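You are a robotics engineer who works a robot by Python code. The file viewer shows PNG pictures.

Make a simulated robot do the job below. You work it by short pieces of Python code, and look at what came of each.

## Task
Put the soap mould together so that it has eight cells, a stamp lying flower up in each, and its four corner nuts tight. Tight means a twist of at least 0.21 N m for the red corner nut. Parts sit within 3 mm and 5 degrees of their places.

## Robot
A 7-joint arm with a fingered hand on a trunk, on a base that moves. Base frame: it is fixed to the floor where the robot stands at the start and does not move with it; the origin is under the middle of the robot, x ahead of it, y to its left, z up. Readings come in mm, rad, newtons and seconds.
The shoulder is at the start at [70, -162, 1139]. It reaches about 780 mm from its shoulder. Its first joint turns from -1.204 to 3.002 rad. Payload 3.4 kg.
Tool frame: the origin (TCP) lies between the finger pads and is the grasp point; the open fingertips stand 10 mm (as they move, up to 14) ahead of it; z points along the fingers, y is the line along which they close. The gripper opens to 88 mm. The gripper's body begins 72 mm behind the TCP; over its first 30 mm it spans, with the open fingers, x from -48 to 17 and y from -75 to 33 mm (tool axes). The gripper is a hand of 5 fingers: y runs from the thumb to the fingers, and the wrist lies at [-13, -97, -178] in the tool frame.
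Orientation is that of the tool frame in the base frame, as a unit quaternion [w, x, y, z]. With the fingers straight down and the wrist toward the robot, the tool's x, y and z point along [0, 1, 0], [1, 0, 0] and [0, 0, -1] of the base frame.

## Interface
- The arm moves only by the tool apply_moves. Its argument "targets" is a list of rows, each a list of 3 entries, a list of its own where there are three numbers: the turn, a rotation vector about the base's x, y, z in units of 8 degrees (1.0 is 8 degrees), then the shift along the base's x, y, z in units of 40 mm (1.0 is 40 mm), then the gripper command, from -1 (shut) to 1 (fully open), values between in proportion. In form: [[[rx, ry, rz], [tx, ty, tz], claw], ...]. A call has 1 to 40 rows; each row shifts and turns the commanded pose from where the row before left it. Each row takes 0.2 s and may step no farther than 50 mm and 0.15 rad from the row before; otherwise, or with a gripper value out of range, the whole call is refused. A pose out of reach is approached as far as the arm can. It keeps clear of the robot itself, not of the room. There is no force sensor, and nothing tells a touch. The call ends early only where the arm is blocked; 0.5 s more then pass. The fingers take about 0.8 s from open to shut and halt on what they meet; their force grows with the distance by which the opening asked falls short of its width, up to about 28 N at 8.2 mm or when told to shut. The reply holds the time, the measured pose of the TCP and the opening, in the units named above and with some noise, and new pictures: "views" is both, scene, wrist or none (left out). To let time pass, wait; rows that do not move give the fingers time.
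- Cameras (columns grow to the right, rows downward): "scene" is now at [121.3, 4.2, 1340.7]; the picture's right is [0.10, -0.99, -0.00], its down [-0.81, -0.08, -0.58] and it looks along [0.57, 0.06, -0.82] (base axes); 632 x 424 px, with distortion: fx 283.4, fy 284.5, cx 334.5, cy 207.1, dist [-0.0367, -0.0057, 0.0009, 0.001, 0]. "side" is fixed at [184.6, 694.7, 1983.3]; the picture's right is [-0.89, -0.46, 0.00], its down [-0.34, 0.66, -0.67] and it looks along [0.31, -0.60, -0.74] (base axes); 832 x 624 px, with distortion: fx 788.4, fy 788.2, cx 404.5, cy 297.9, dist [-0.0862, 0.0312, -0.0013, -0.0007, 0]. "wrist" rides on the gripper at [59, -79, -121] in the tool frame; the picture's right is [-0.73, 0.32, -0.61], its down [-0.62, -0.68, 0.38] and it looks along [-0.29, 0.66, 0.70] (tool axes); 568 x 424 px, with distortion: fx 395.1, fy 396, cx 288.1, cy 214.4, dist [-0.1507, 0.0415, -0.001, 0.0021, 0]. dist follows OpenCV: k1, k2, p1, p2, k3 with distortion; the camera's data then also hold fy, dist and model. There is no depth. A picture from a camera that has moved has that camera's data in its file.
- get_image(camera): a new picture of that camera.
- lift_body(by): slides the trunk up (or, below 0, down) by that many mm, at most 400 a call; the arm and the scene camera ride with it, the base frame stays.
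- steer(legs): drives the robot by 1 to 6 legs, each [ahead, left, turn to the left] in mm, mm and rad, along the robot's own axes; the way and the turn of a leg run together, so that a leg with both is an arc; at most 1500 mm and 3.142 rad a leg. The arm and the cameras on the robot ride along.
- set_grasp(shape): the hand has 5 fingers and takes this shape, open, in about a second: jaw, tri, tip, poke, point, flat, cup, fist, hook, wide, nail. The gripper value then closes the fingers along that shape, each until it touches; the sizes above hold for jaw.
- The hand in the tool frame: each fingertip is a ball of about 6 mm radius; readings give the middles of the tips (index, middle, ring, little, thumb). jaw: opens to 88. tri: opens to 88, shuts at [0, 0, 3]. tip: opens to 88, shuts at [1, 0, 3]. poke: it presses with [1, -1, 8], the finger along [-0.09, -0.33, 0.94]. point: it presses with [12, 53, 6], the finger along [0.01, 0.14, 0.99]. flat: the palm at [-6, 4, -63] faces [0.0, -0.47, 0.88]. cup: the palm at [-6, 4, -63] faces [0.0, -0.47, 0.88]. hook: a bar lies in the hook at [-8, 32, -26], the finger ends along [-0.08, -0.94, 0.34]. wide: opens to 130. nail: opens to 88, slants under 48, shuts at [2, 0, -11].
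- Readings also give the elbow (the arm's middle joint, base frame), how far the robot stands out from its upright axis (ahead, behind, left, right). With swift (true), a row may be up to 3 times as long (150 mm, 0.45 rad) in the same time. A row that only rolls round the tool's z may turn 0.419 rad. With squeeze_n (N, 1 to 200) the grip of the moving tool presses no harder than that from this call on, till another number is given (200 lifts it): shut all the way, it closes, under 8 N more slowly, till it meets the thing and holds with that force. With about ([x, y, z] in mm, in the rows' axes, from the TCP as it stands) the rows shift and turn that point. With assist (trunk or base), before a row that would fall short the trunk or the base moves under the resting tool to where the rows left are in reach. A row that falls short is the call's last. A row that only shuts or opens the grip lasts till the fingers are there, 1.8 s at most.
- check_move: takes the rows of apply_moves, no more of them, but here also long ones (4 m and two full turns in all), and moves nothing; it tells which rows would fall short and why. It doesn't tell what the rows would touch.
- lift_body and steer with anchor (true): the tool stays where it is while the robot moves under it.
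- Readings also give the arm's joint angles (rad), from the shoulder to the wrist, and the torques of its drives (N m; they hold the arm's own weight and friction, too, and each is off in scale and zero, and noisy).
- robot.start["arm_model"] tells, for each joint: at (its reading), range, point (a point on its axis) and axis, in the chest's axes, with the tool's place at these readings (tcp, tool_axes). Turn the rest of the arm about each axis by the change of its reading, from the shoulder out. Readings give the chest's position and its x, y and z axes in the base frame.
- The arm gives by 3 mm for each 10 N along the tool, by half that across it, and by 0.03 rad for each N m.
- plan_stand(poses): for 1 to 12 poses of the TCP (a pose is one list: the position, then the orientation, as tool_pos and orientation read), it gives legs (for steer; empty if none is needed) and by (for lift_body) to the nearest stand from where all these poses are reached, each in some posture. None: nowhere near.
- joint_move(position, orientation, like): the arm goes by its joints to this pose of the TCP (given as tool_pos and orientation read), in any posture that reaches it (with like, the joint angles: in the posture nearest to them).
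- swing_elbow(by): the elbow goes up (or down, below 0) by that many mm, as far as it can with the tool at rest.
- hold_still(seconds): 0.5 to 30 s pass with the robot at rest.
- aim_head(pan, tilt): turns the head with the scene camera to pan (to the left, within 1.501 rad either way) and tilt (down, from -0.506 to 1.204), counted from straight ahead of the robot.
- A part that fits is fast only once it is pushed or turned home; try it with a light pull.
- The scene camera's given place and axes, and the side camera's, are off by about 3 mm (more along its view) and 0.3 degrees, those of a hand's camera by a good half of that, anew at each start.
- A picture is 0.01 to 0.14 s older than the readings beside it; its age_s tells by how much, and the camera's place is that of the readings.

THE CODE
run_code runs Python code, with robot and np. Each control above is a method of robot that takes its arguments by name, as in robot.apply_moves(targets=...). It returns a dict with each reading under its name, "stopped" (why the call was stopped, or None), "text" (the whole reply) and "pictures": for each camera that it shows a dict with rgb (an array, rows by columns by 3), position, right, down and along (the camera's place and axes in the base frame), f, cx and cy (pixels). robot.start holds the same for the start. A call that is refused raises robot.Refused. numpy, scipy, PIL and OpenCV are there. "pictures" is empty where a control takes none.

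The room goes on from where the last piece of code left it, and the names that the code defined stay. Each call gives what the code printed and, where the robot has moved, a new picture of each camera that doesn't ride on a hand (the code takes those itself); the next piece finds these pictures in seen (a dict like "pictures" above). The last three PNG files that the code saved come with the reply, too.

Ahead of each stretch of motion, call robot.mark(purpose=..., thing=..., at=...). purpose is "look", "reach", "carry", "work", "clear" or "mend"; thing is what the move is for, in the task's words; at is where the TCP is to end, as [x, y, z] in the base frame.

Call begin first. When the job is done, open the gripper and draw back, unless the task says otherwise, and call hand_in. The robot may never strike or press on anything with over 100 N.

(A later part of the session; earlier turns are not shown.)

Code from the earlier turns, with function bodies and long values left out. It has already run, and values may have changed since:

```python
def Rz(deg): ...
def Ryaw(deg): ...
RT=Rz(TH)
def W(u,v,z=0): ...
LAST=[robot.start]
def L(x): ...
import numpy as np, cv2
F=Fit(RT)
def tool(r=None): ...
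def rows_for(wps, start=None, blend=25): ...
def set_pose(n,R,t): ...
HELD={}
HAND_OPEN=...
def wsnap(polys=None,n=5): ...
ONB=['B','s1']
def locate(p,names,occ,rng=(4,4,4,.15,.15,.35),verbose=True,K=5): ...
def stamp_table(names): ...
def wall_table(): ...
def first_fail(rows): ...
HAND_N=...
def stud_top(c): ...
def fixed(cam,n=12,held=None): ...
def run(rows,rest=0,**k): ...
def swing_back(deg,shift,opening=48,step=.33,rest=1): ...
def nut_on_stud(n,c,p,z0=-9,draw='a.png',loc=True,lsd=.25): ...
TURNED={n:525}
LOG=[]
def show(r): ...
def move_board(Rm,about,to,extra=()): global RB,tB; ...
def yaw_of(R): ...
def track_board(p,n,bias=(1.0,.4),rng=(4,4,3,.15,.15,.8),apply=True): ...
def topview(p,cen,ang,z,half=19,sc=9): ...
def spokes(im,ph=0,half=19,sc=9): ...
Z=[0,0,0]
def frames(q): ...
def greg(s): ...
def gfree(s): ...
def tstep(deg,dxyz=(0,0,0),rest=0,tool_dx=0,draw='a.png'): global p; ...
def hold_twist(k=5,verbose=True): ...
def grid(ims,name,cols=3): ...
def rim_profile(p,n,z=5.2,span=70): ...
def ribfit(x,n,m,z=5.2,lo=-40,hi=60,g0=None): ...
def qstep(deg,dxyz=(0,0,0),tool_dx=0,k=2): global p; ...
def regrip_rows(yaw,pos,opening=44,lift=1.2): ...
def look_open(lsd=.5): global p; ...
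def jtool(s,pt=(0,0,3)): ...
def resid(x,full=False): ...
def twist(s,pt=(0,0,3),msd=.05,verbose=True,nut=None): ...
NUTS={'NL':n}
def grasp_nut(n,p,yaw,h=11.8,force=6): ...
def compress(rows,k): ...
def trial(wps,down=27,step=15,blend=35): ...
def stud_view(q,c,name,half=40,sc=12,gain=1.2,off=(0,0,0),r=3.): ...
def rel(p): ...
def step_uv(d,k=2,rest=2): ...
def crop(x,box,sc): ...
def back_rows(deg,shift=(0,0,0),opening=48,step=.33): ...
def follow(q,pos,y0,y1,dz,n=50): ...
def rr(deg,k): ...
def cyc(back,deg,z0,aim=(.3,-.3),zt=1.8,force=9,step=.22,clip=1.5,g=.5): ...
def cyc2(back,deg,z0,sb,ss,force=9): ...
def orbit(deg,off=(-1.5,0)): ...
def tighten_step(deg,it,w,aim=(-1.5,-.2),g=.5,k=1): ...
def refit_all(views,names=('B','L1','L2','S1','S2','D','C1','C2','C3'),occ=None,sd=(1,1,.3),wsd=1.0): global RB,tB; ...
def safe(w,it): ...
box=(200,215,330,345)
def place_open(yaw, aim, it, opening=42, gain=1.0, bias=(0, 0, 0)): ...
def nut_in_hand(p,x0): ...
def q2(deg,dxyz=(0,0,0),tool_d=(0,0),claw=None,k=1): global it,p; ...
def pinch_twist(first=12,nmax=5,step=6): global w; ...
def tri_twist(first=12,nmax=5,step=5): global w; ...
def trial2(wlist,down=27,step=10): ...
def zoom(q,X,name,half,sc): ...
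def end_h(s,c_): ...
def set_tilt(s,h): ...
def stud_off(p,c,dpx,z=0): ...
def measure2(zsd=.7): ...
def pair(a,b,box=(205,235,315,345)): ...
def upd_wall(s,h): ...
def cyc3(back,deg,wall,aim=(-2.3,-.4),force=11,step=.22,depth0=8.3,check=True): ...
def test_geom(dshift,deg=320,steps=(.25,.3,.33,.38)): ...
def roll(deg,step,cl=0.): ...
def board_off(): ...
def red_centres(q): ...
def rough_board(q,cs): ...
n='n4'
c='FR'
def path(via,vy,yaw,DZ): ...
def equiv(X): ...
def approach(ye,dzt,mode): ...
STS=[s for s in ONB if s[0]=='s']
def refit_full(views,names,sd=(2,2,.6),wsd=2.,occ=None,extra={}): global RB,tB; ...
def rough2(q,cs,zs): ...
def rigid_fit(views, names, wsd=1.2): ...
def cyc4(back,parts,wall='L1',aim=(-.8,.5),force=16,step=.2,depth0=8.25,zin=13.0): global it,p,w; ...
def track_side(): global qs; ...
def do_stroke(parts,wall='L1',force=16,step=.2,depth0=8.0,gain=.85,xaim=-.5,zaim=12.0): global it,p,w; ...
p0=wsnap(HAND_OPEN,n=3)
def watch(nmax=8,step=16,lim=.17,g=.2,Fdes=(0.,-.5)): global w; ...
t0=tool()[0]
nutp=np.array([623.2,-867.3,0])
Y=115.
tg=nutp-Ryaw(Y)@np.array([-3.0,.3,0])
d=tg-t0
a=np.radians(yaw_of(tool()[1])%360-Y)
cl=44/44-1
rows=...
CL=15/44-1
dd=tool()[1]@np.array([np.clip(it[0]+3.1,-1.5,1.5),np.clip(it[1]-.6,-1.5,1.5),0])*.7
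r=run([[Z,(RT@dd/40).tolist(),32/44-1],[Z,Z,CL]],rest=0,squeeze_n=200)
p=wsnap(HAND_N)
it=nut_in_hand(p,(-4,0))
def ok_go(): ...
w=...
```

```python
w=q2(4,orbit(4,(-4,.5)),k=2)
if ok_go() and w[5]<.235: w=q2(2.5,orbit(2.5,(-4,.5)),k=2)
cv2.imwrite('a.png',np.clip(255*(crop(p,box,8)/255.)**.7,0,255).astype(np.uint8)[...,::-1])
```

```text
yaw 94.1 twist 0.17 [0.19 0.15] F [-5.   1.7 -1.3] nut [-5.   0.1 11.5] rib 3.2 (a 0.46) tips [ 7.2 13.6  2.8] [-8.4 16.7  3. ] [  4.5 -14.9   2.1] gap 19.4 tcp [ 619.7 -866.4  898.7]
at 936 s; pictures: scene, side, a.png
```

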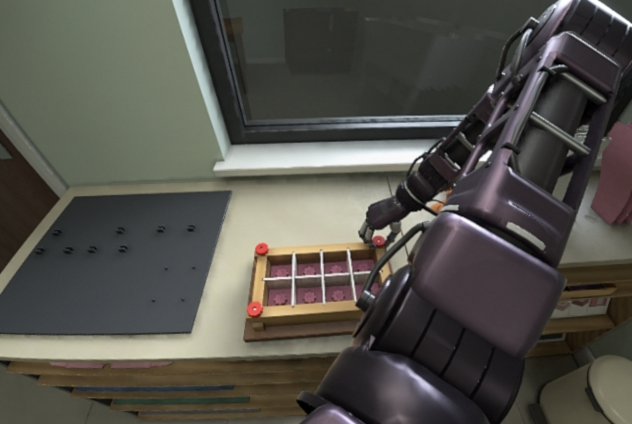

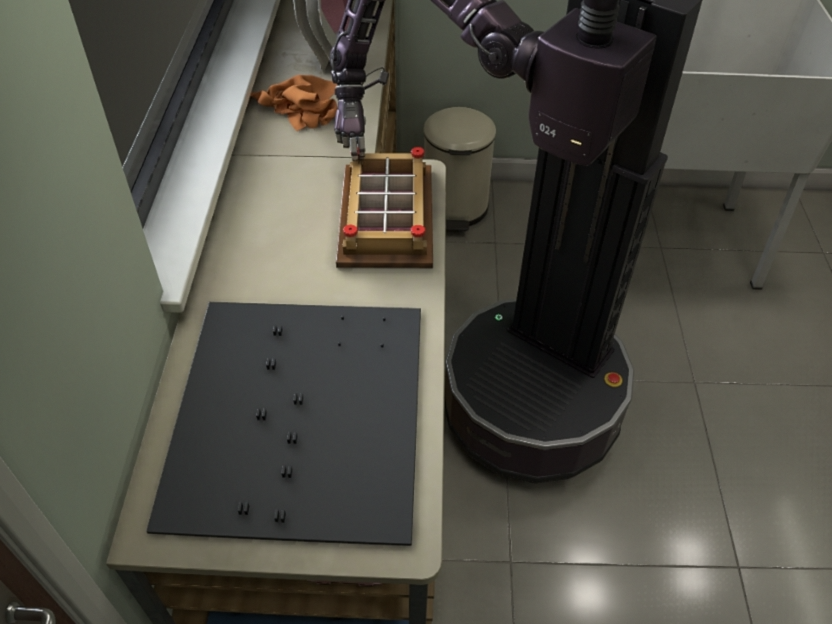

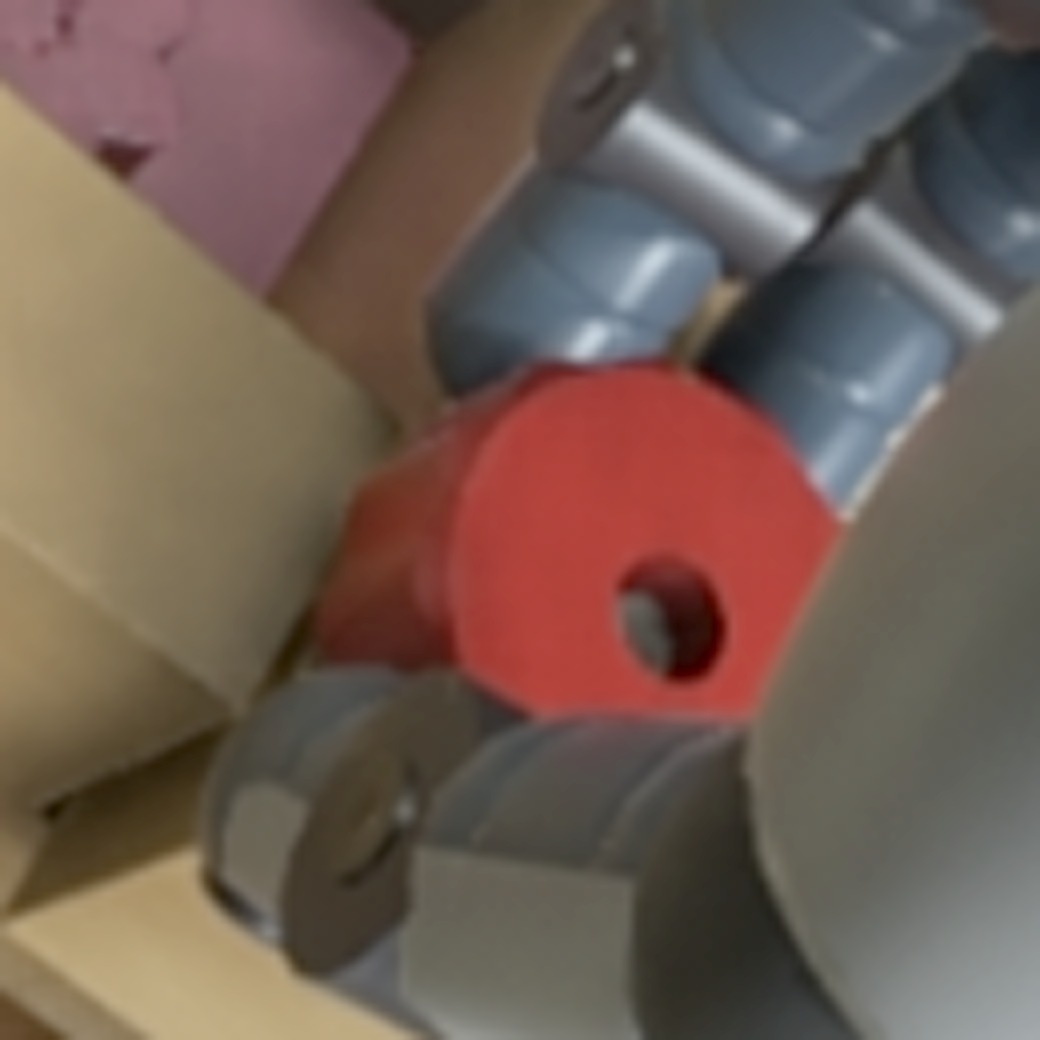

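```python
robot.mark(purpose='mend',thing='corner nut',at=L(W(*tool()[0])))
cl=42/44-1
# commanded pose before the last pinch had the nut at (-3.0,-0.1); the pinch steps moved the command by these amounts
R_a=Ryaw(114.85); moved=(R_a@np.array([-4.7,.5,0])-Rz(-12)@R_a@np.array([-4.7,.5,0]))+R_a@np.array([-.6,0,0])
R_b=Ryaw(102.85); moved+=(R_b@np.array([-5,.5,0])-Rz(-5)@R_b@np.array([-5,.5,0]))+R_b@np.array([-.3,0,0])
R_c=Ryaw(97.85); moved+=(R_c@np.array([-4,.5,0])-Rz(-4)@R_c@np.array([-4,.5,0]))
Y=145.5; d=R_a@np.array([-3.0,.3,0])-moved-Ryaw(Y)@np.array([-3.2,0.,0]); print(moved,d)
rows=[[Z,Z,cl],[[0,0,1.0],(RT@(d+[0,0,1.])/40).tolist(),cl]]+roll(Y-93.85-8-6,.25,cl)+[[[0,0,6/8],[0,0,-1/40],cl]]
r=run(rows,rest=2); track_side()
it=look_open(); twist(LAST[0])
```

```text
[0.24 1.91 0.  ] [ 0.55 -3.01  0.  ]
t 938.3 stop None tcp(uv) [ 623.5  -868.17  899.3 ] rpy [  0.4    0.11 145.66] gap 42.6 base [ 135.13 -781.08] 54.71 chest z 1186.5
   q [-0.11, 2.005, -0.969, 1.703, -0.248, 0.997, 0.599] tq [2.96, 8.78, 1.95, -1.16, 0.4, 0.32, 0.05] elbow [ 568.42 -964.06 1293.6 ]
   tips [[8.2, 26.4, 2.9], [-6.7, 27.5, 3.5]] [-0.5, -27.9, 1.5] roll room [2.793, -3.316]
side track [-0.04  0.09  0.02] res 0.43 stud moved [0.   0.12 0.  ]
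board off start [-3.1 16.   0. ] |16.3| turn 5.9
locate [281, 280, 280, 280, 277] n=704 med 0.21 inl 0.83 [-0.89 -0.67 -1.41 -0.02 -0.05 -0.06] sd [0.18 0.13 0.16]
   nut [36, 36, 36, 36, 24] n=64 med 0.27 off tip [ -0.41   0.33 -11.37] sd [0.16 0.36 0.5 ] in tool [-3.78  1.42 11.46] vtool [ 621.93 -870.4   899.14]
   ribs open [1.82 0.29 0.17]
   t 938.3 F [-0.1  0.3 -0.3] M [ 0.01 -0.  ] TWIST 0.02 +- 0.04 res [-0.1  1.3 -0.2  0.9 -0.  -0.5 -0. ] gap 42.6
at 938 s; pictures: scene, side
```

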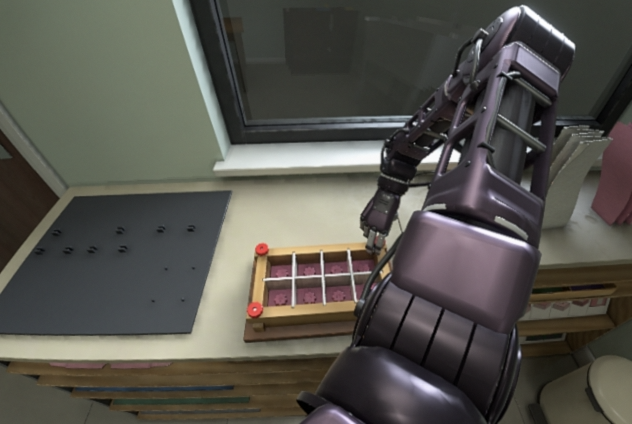

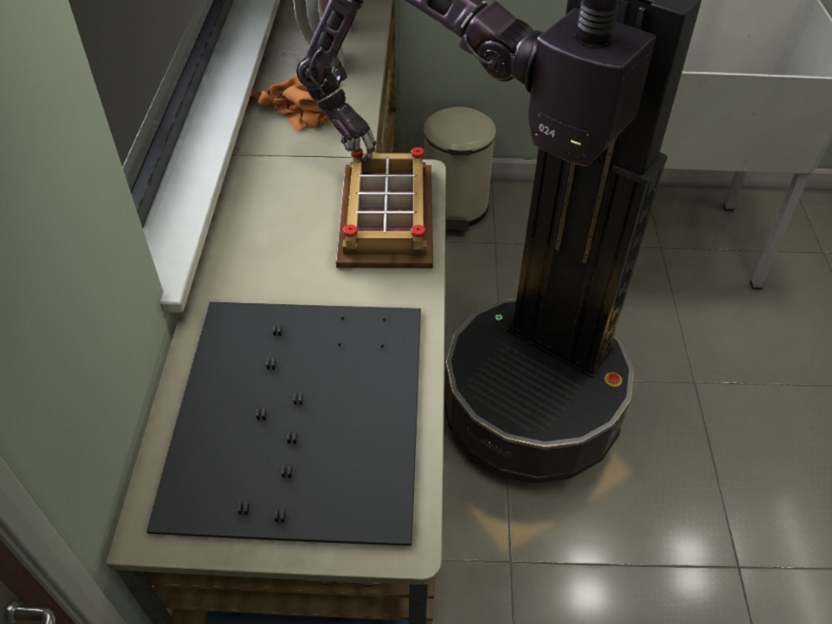

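```python
robot.mark(purpose='work',thing='corner nut',at=L(W(*tool()[0])))
dd=tool()[1]@np.array([-.7,1.6,.3])
r=run([[Z,(RT@dd/40).tolist(),34/44-1],[Z,Z,CL]],rest=0,squeeze_n=200)
p=wsnap(HAND_N); it=nut_in_hand(p,(-4,0)); print(it,np.array(ribfit(p,n,12,lo=-55,hi=15))); twist(r,nut=it)
w=q2(12,orbit(12,(-4.7,.5)),tool_d=(-.6,0))
if ok_go(): w=q2(4.5,orbit(4.5,(-5,.5)),tool_d=(-1.2 if w[0]>-4.5 else -.3,0),k=2)
cv2.imwrite('a.png',np.clip(255*(crop(p,box,8)/255.)**.7,0,255).astype(np.uint8)[...,::-1])
```

```text
t 939.6 stop None tcp(uv) [ 622.13 -868.74  899.6 ] rpy [  0.31   0.19 145.49] gap 20.5 base [ 135.22 -781.12] 54.71 chest z 1186.4
   q [-0.112, 2.005, -0.965, 1.71, -0.25, 0.99, 0.602] tq [3.66, 8.17, 2.59, 0.04, 1.12, 0.54, 0.04] elbow [ 568.42 -964.06 1293.6 ]
   tips [[5.7, 14.2, 3.0], [-7.7, 15.8, 2.6]] [1.2, -16.3, 1.6] roll room [2.793, -3.316]
[-4.21  1.88 12.09] [5.09 0.4  0.25]
   t 939.6 F [-1.4  3.1 -0.8] M [ 0.01 -0.01] TWIST 0.05 +- 0.04 res [ 0.6  1.  -0.7  0.7  0.2 -0.4 -0.2] gap 20.5
yaw 134.0 twist 0.08 [0.08] F [-2.4  3.9  1.5] nut [-3.7  0.8 11.6] rib 3.0 (a 0.30) tips [ 8.7 13.3  3.4] [-6.3 16.9  3.2] [ -3.1 -17.2   1.6] gap 19.7 tcp [ 621.9 -868.3  899.5]
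yaw 129.6 twist 0.18 [0.2  0.17] F [-3.   5.4  1.3] nut [-3.6  1.  11.8] rib 2.5 (a 0.40) tips [ 8.7 13.3  3.4] [-6.3 16.9  3.2] [ -2.  -17.7   1.6] gap 19.7 tcp [ 621.1 -868.4  898.7]
at 942 s; pictures: scene, side, a.png
```

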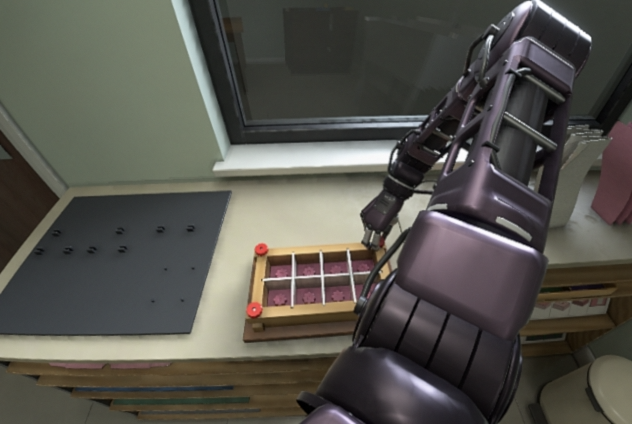

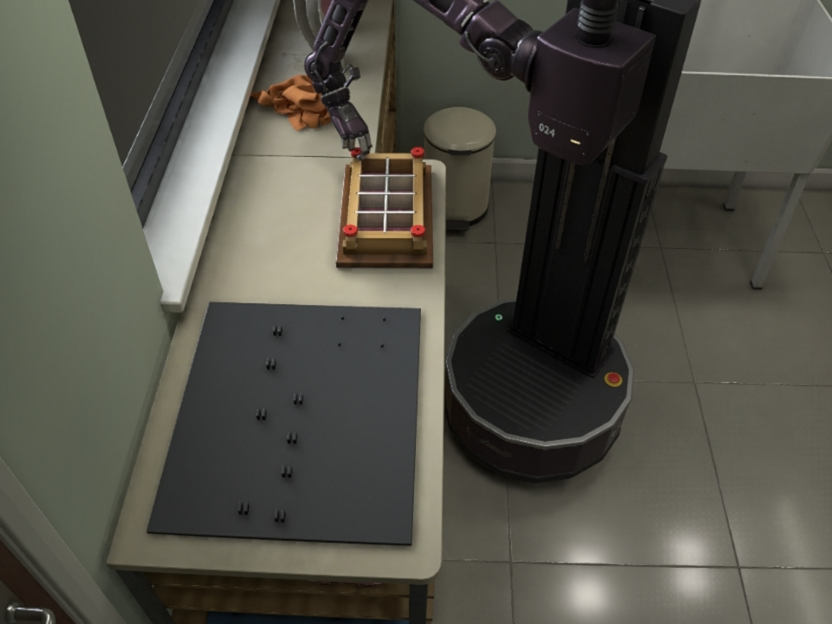

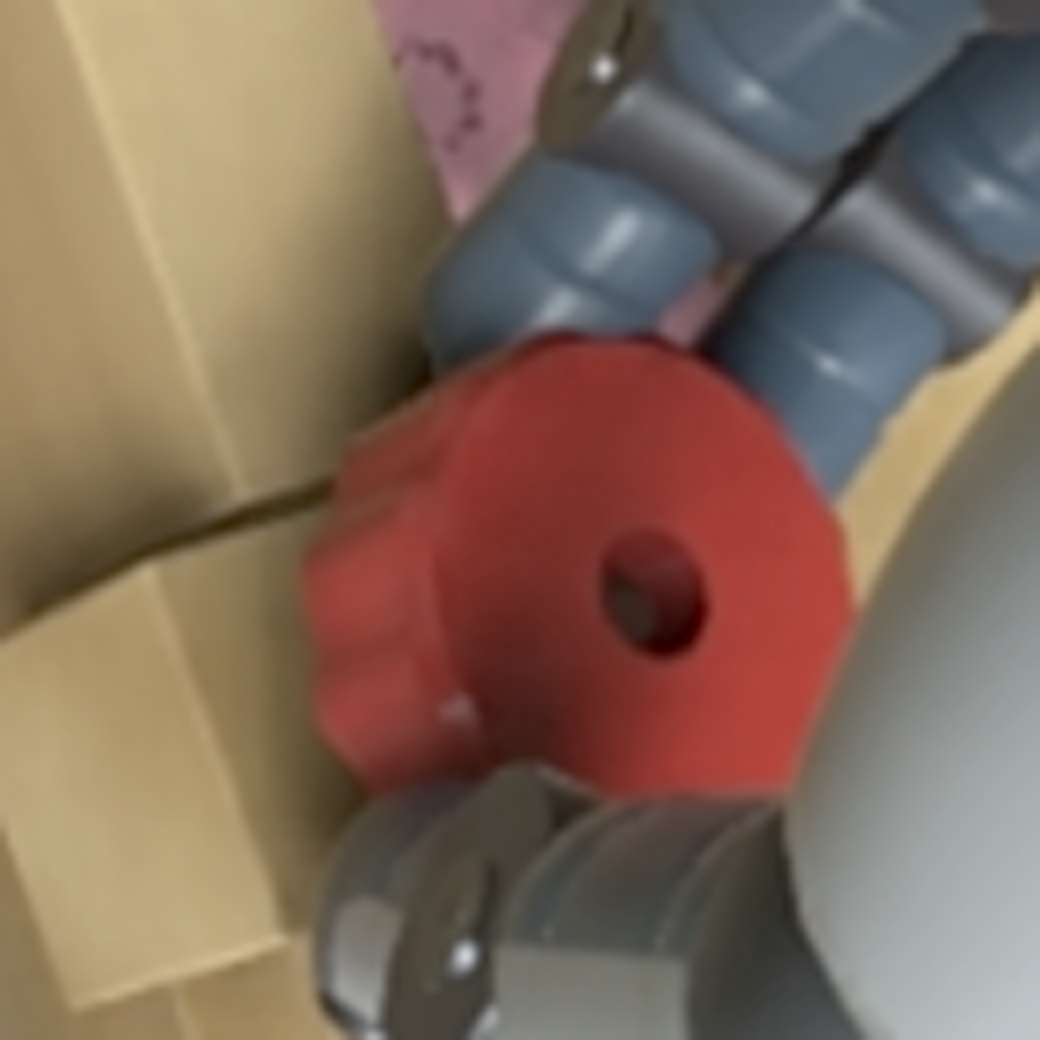

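```python
w=q2(3,(0,0,0),tool_d=(-2.0,0),k=3)
cv2.imwrite('a.png',np.clip(255*(crop(p,box,8)/255.)**.7,0,255).astype(np.uint8)[...,::-1]); track_side()
```

```text
yaw 126.7 twist 0.21 [0.2  0.21 0.22] F [-3.1  5.8  0.9] nut [-1.3  0.4 10.7] rib 3.5 (a 0.36) tips [ 7.8 14.5  3.4] [-8.2 15.9  2.4] [ -1.  -17.    2.3] gap 20.3 tcp [ 622.8 -865.7  898.4]
side track [0.09 0.15 0.07] res 0.41 stud moved [0.29 0.26 0.  ]
board off start [-2.9 16.1  0. ] |16.4| turn 6.0
at 944 s; pictures: scene, side, a.png
```

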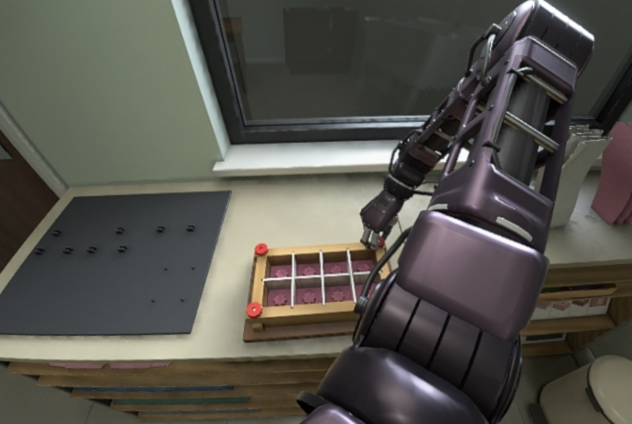

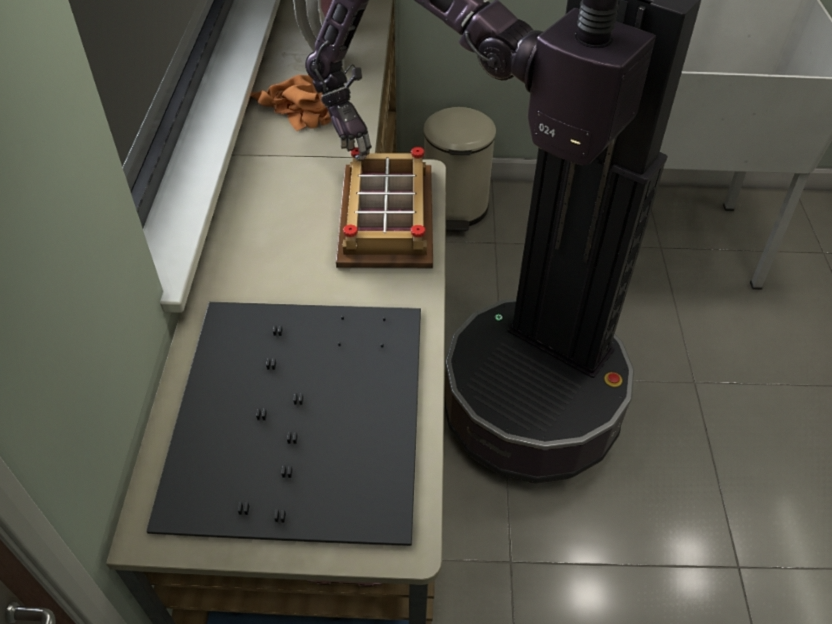

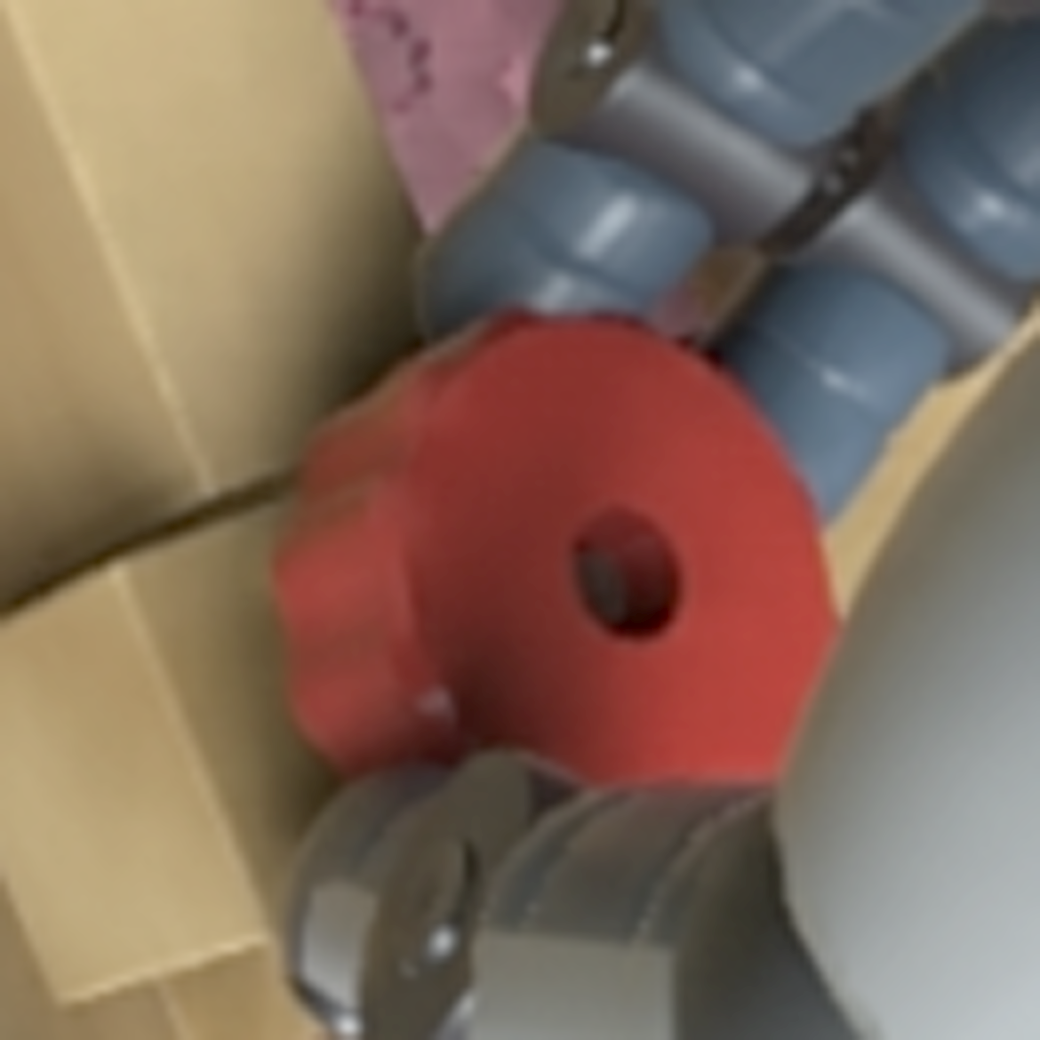

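```python
w=q2(3.5,orbit(3.5,(-2,.5)),k=3)
cv2.imwrite('a.png',np.clip(255*(crop(p,box,8)/255.)**.7,0,255).astype(np.uint8)[...,::-1])
```

```text
yaw 123.1 twist 0.28 [0.28 0.26 0.28] F [-2.1  5.6  0.6] nut [-1.7  1.  11.9] rib 3.9 (a 0.30) tips [ 7.8 14.5  3.4] [-6.9 15.6  2.9] [ -1.  -17.    2.3] gap 20.5 tcp [ 622.8 -865.6  898.3]
at 945 s; pictures: scene, side, a.png
```

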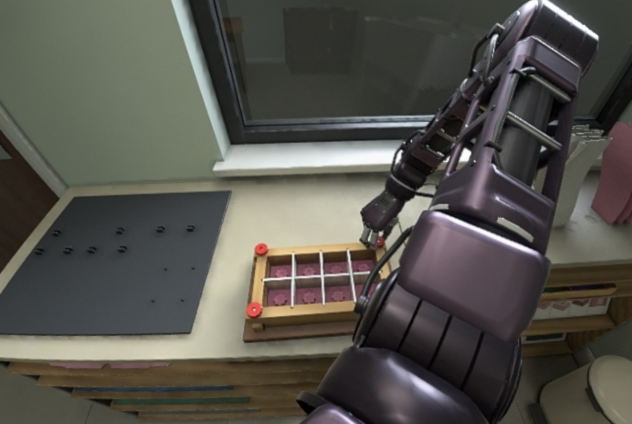

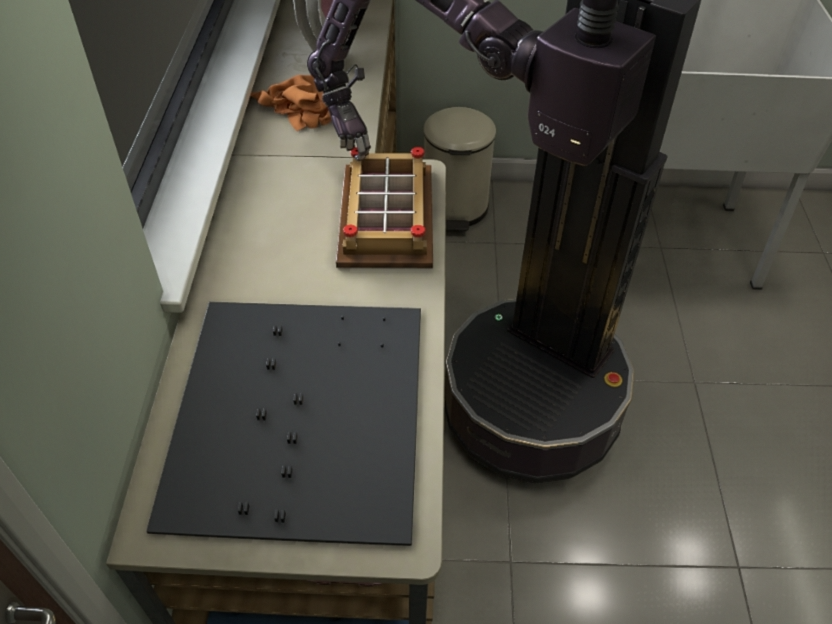

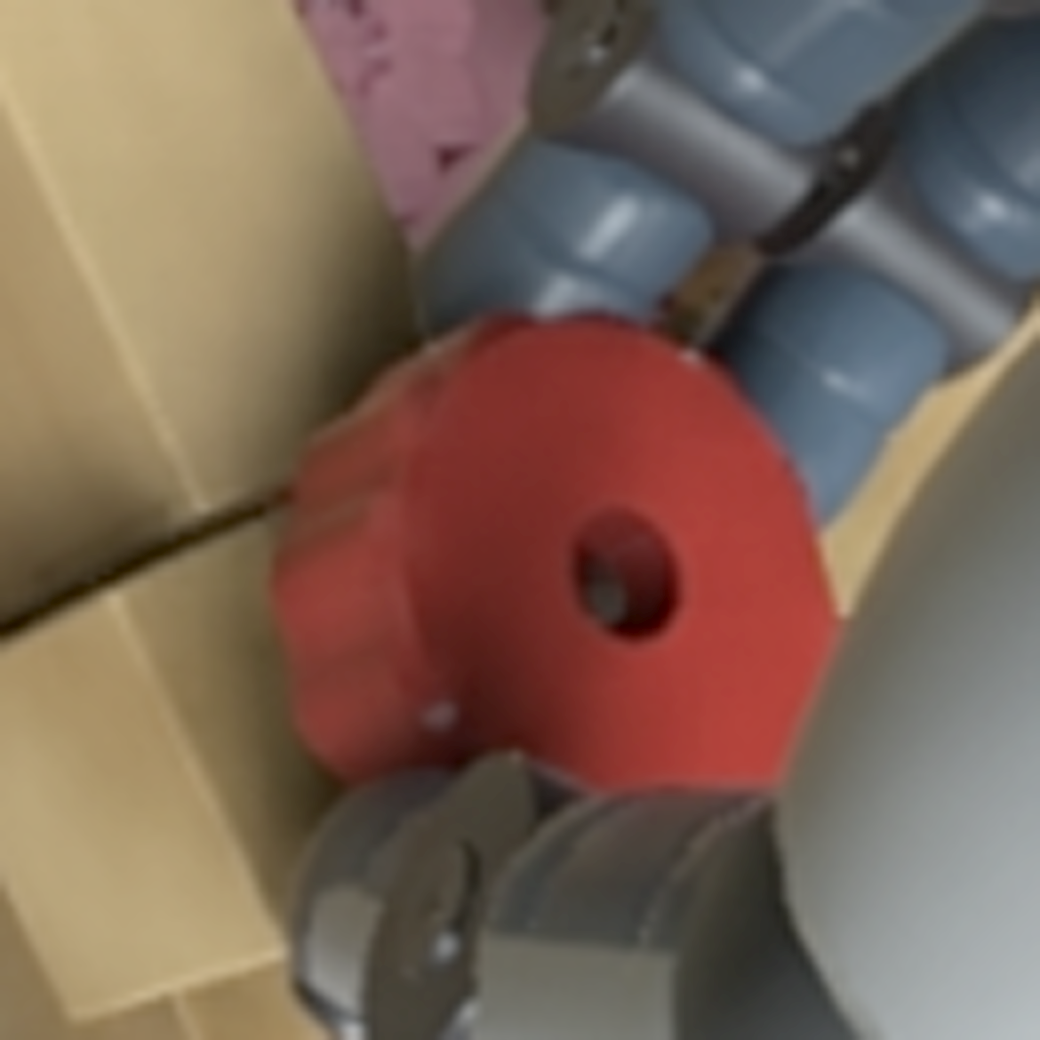

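```python
pA=p
w=q2(3,orbit(3,(-2,.5)),tool_d=(-.5,0),k=3)
cv2.imwrite('a.png',np.clip(255*(crop(p,box,8)/255.)**.7,0,255).astype(np.uint8)[...,::-1]); track_side()
print([ (x['time'],x['joint torques'][4:]) for x in LOG[-12:]])
```

```text
yaw 119.6 twist 0.03 [0.05 0.03 0.  ] F [-5.6 -7.   1. ] nut [ 2.5  2.9 13.8] rib 23.3 (a 0.27) tips [ 7.3 11.5  3.1] [-7.2 12.2  2.8] [11.5  4.  -3.8] gap 9.6 tcp [ 618.2 -862.3  901.2]
side track [ 1.13 -0.39  0.9 ] res 0.25 stud moved [3.75 1.13 0.  ]
board off start [-1.2 16.1  0. ] |16.2| turn 6.9
[(940.8, [1.24, 0.38, 0.04]), (941.3, [1.75, 0.42, 0.09]), (941.8, [1.68, 0.45, 0.08]), (942.7, [1.82, 0.47, 0.12]), (943.2, [1.76, 0.47, 0.14]), (943.7, [1.78, 0.48, 0.14]), (944.4, [1.89, 0.59, 0.17]), (944.9, [1.74, 0.59, 0.2]), (945.4, [1.78, 0.6, 0.2]), (946.3, [0.24, -0.61, -0.1]), (946.8, [0.07, -1.14, -0.23]), (947.3, [-0.13, -1.34, -0.26])]
at 947 s; pictures: scene, side, a.png
```

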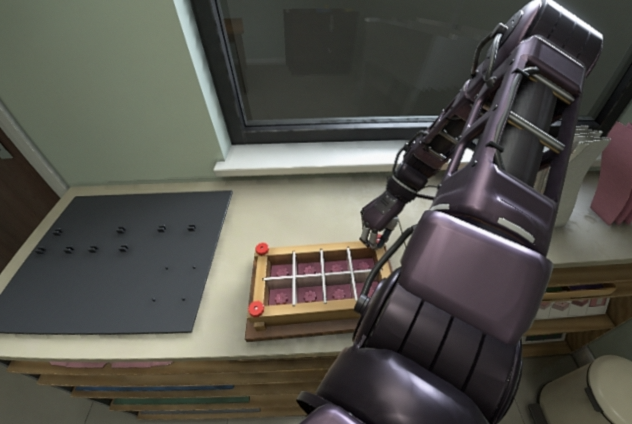

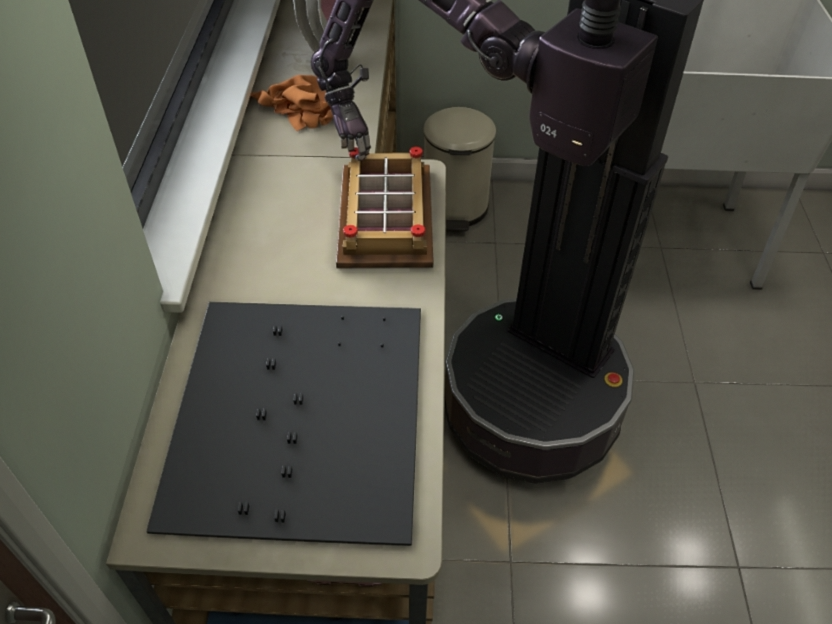

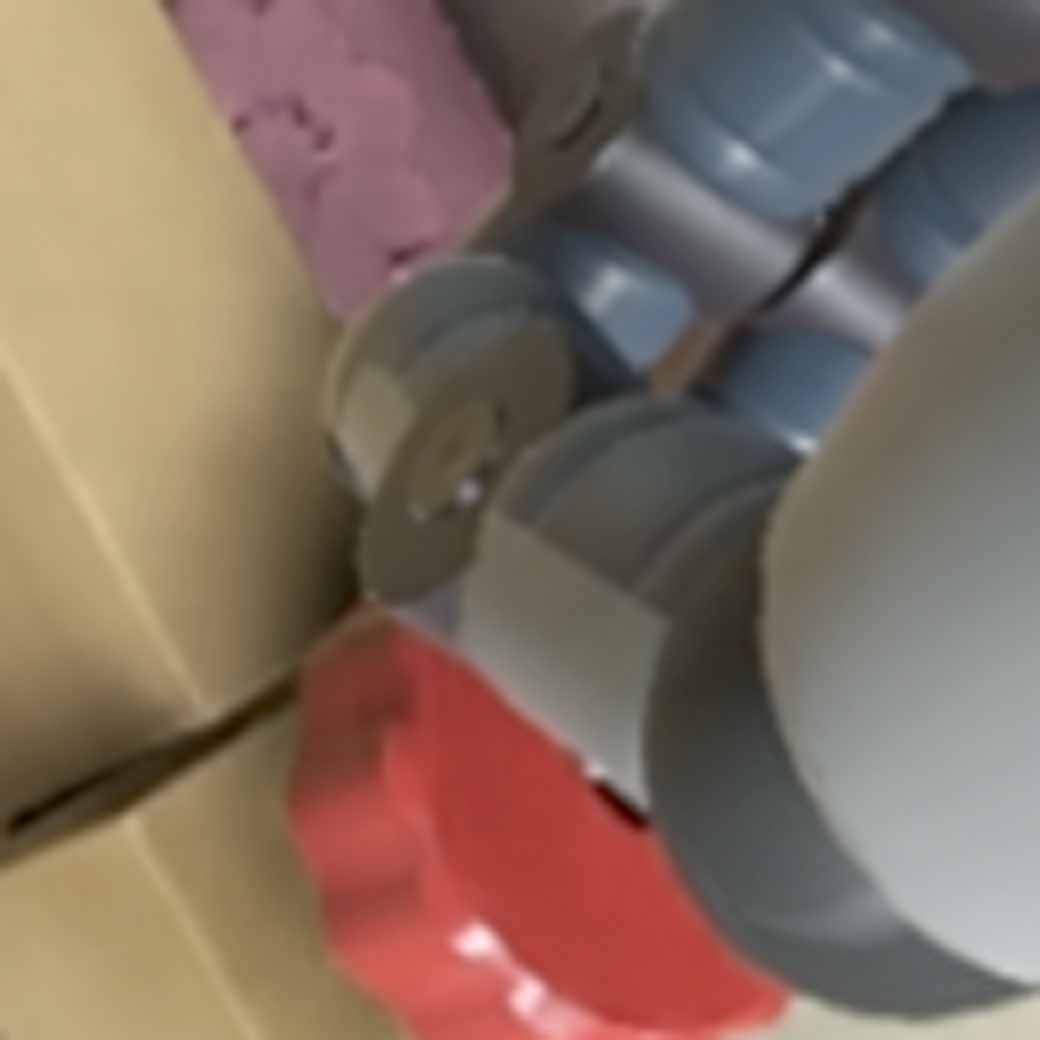

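```python
robot.mark(purpose='clear',thing='corner nut',at=L(W(*(tool()[0]+[0,0,26]))))
dd=tool()[1]@np.array([3.,4.,0.])
r=run([[Z,(RT@(dd+[0,0,2])/40).tolist(),CL],[Z,[0,0,7/40],CL],[Z,[0,0,9/40],CL],[Z,[0,0,6/40],24/44-1],[Z,[0,0,3/40],42/44-1]],rest=2)
track_side(); set_pose(n,np.eye(3),stud_top(c)+[0,0,-12.4]); ONB.append(n); HELD.pop(n,None); NUTS[c]=n
p=wsnap(HAND_OPEN); locate(p,ONB,ONB); F.draw(p,ONB,'a.png',occ=ONB,gain=1.15); print(np.array(ribfit(p,n,12,lo=-55,hi=55)))
```

```text
t 948.9 stop None tcp(uv) [ 619.17 -861.39  926.4 ] rpy [  0.41  -0.21 119.67] gap 39.5 base [ 135.26 -781.03] 54.71 chest z 1186.2
   q [0.04, 2.121, -1.173, 1.845, 0.065, 0.822, 0.702] tq [1.63, 8.46, 1.87, -1.06, 0.24, 0.26, 0.06] elbow [ 538.73 -975.11 1328.6 ]
   tips [[6.8, 26.2, 4.5], [-6.4, 26.9, 2.3]] [-0.5, -27.6, 1.8] roll room [1.92, -3.491]
side track [ 0.77 -0.71  0.3 ] res 0.24 stud moved [ 1.65 -0.18  0.  ]
board off start [-0.2 15.6  0. ] |15.6| turn 7.2
locate [468, 468, 464, 463, 210] n=1201 med 0.23 inl 0.83 [-1.21 -2.16 -1.4  -0.04 -0.14 -0.01] sd [0.18 0.07 0.11]
[6.22 0.31 0.18]
at 949 s; pictures: scene, side, a.png
```

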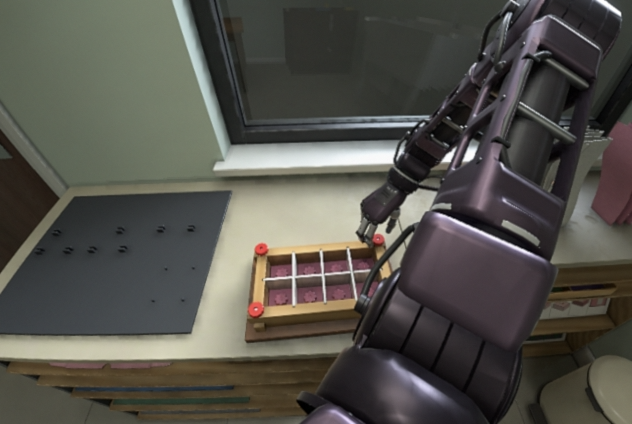

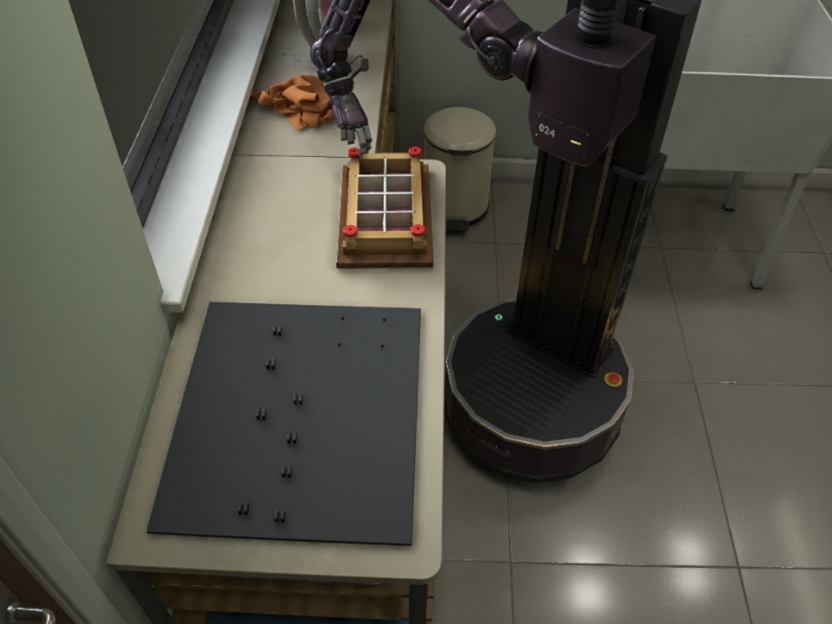

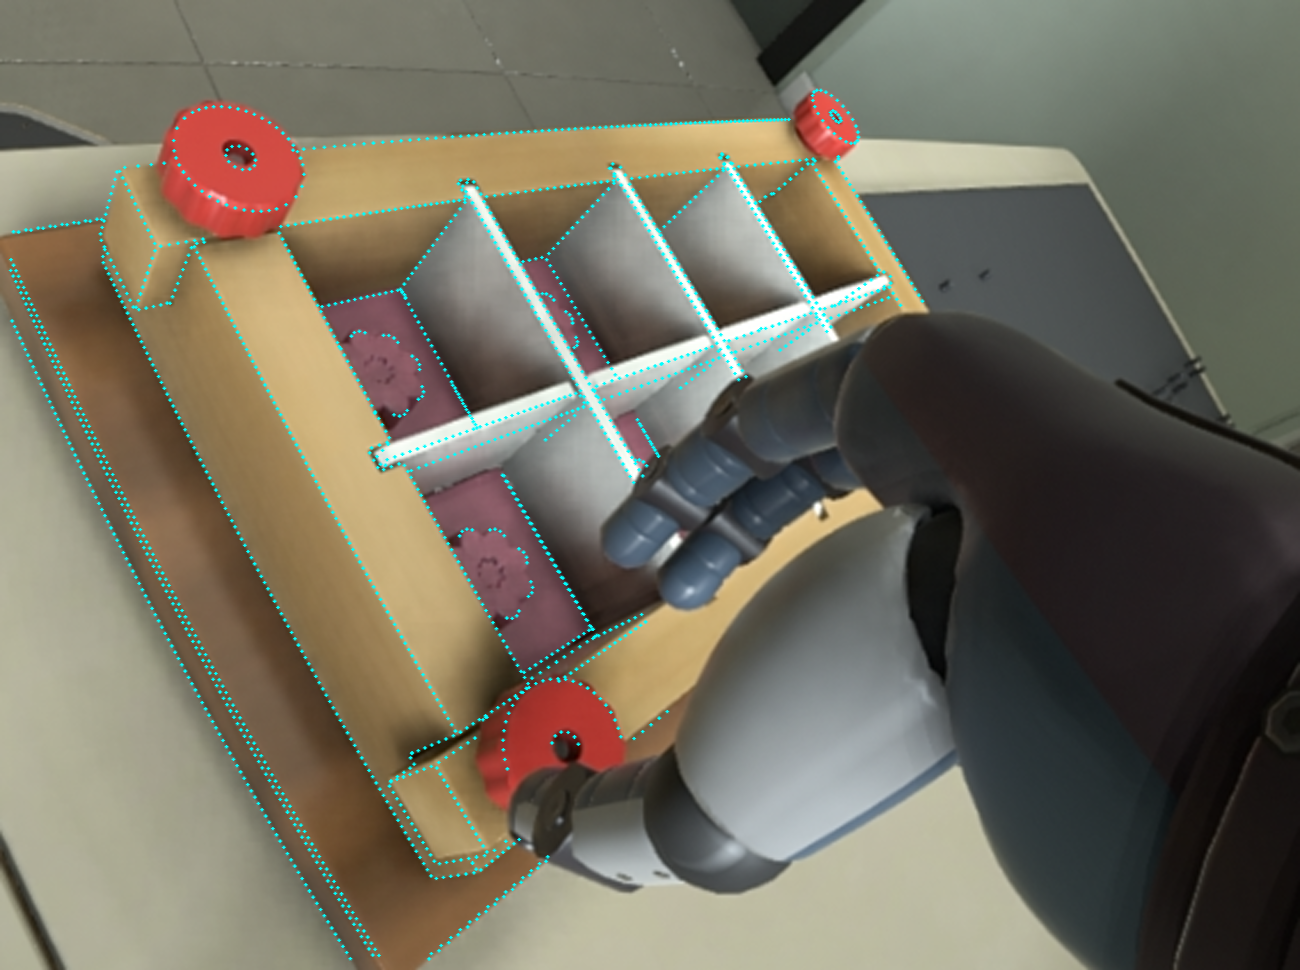

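```python
qc=fixed('scene'); 
cv2.imwrite('b.png',np.clip(255*(crop(qc,(235,225,405,350),7)/255.)**.8,0,255).astype(np.uint8)[...,::-1])
wall_table(); stamp_table(STS)
```

```text
   scene 1219 med|r| 0.25 inl 0.82
[ 0.66  0.15 -0.61 -0.03  0.   -0.  ]
S1   ends off (board axes) [16.3  22.42  0.21] [15.23  5.77  0.21] rot [0.   0.   7.03]
S2   ends off (board axes) [-16.54   7.91  -0.03] [-15.48  25.32  -0.03] rot [0.   0.   7.36]
L1   ends off (board axes) [-15.16  25.11   0.  ] [17.39 23.1   0.  ] rot [0.  0.  7.3]
L2   ends off (board axes) [15.75  6.05  0.  ] [-15.99   8.06   0.  ] rot [0.   0.   7.12]
s1 [ 28.83 -91.45] rot 0.2 x 2.1 55.5 y -118.1 -64.7
s8 [ 28.73 -31.67] rot -0.4 x 1.9 55.6 y -58.5 -4.9
s6 [-30.94 -90.83] rot -0.4 x -57.7 -4.1 y -117.6 -64.0
s7 [-31.24 -29.98] rot 0.6 x -58.1 -4.3 y -56.9 -3.1
s2 [30.89 87.76] rot -0.1 x 4.2 57.5 y 61.1 114.4
s3 [-28.18  89.7 ] rot -1.1 x -55.3 -1.0 y 62.6 116.8
s4 [30.61 28.91] rot 0.6 x 3.7 57.5 y 2.0 55.8
s5 [-28.84  29.93] rot 0.2 x -55.5 -2.1 y 3.2 56.6
at 949 s; pictures: b.png
```

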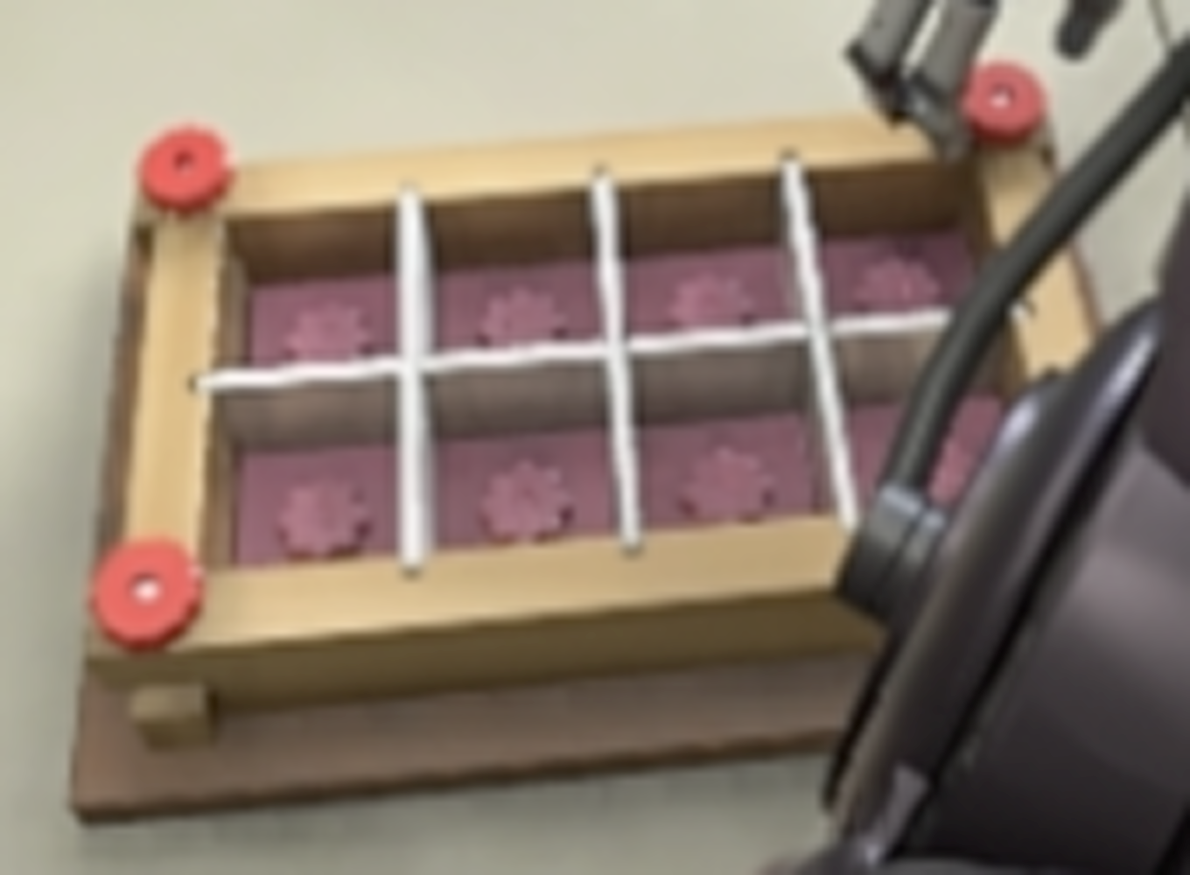

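```python
for nn in ('n1','n3','n2'):
    try: print(nn,np.array(ribfit(p,nn,12,lo=-55,hi=55)))
    except Exception as e: print(nn,e)
print(NUTS,{k:stud_top(k).round(1) for k in('NL','FL','NR','FR')})
t0=tool()[0]
def to_nut(cc,yaw,dzt=0,y0=None,start=None):
    S_=stud_top(cc); T=S_-Ryaw(yaw)@np.array([-3.3,.1,0]); T[2]=898.8+dzt
    return T
for cc in ('NR','NL','FL'):
    for dzt in (0,-50):
        out=[]
        for yaw in (60,75,90,105,120,135,150,165,180,195):
            T=to_nut(cc,yaw,dzt); rows=rows_for([(t0+[0,0,8+dzt],None,None),(T+[0,0,35],yaw,None),(T,yaw,None)],None,20)[0]+roll(-28,.12)
            k,why=first_fail(rows[:40]); out.append((yaw,'ok' if k is None else why[9:22].strip(': joint')))
        print(cc,'trunk',-dzt,out)
```

```text
n1 [3.46 0.29 0.14]
n3 [15.65  0.51  0.36]
n2 [13.34  0.8   0.49]
{'NL': 'n3', 'FL': 'n2', 'NR': 'n1', 'FR': 'n4'} {'NL': array([ 480.4, -616.7,  899. ]), 'FL': array([ 616.2, -609.9,  899. ]), 'NR': array([ 493.2, -872.5,  899. ]), 'FR': array([ 629. , -865.7,  899. ])}
NR trunk 0 [(60, '4 at its'), (75, '4 a'), (90, '4 a'), (105, 'ok'), (120, 'ok'), (135, 'ok'), (150, 'ok'), (165, 'ok'), (180, 'ok'), (195, 'ok')]
NR trunk 50 [(60, '2, 4 a'), (75, 'ok'), (90, 'ok'), (105, 'ok'), (120, 'ok'), (135, 'ok'), (150, 'ok'), (165, 'ok'), (180, 'ok'), (195, 'ok')]
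NL trunk 0 [(60, '4 at its'), (75, '4 at its'), (90, '4 at its'), (105, '4 a'), (120, 'ok'), (135, 'ok'), (150, 'ok'), (165, 'ok'), (180, 'ok'), (195, 'ok')]
NL trunk 50 [(60, '4 at its'), (75, '4 at its'), (90, 'ok'), (105, '1, 2 a'), (120, 'ok'), (135, 'ok'), (150, 'ok'), (165, 'ok'), (180, 'ok'), (195, 'ok')]
FL trunk 0 [(60, 'ok'), (75, 'ok'), (90, 'ok'), (105, 'ok'), (120, 'ok'), (135, 'ok'), (150, 'ok'), (165, 'ok'), (180, 'ok'), (195, 'ok')]
FL trunk 50 [(60, 'ok'), (75, 'ok'), (90, 'ok'), (105, 'ok'), (120, 'ok'), (135, 'ok'), (150, 'ok'), (165, 'ok'), (180, 'ok'), (195, 'ok')]
at 949 s; pictures: scene, side
```

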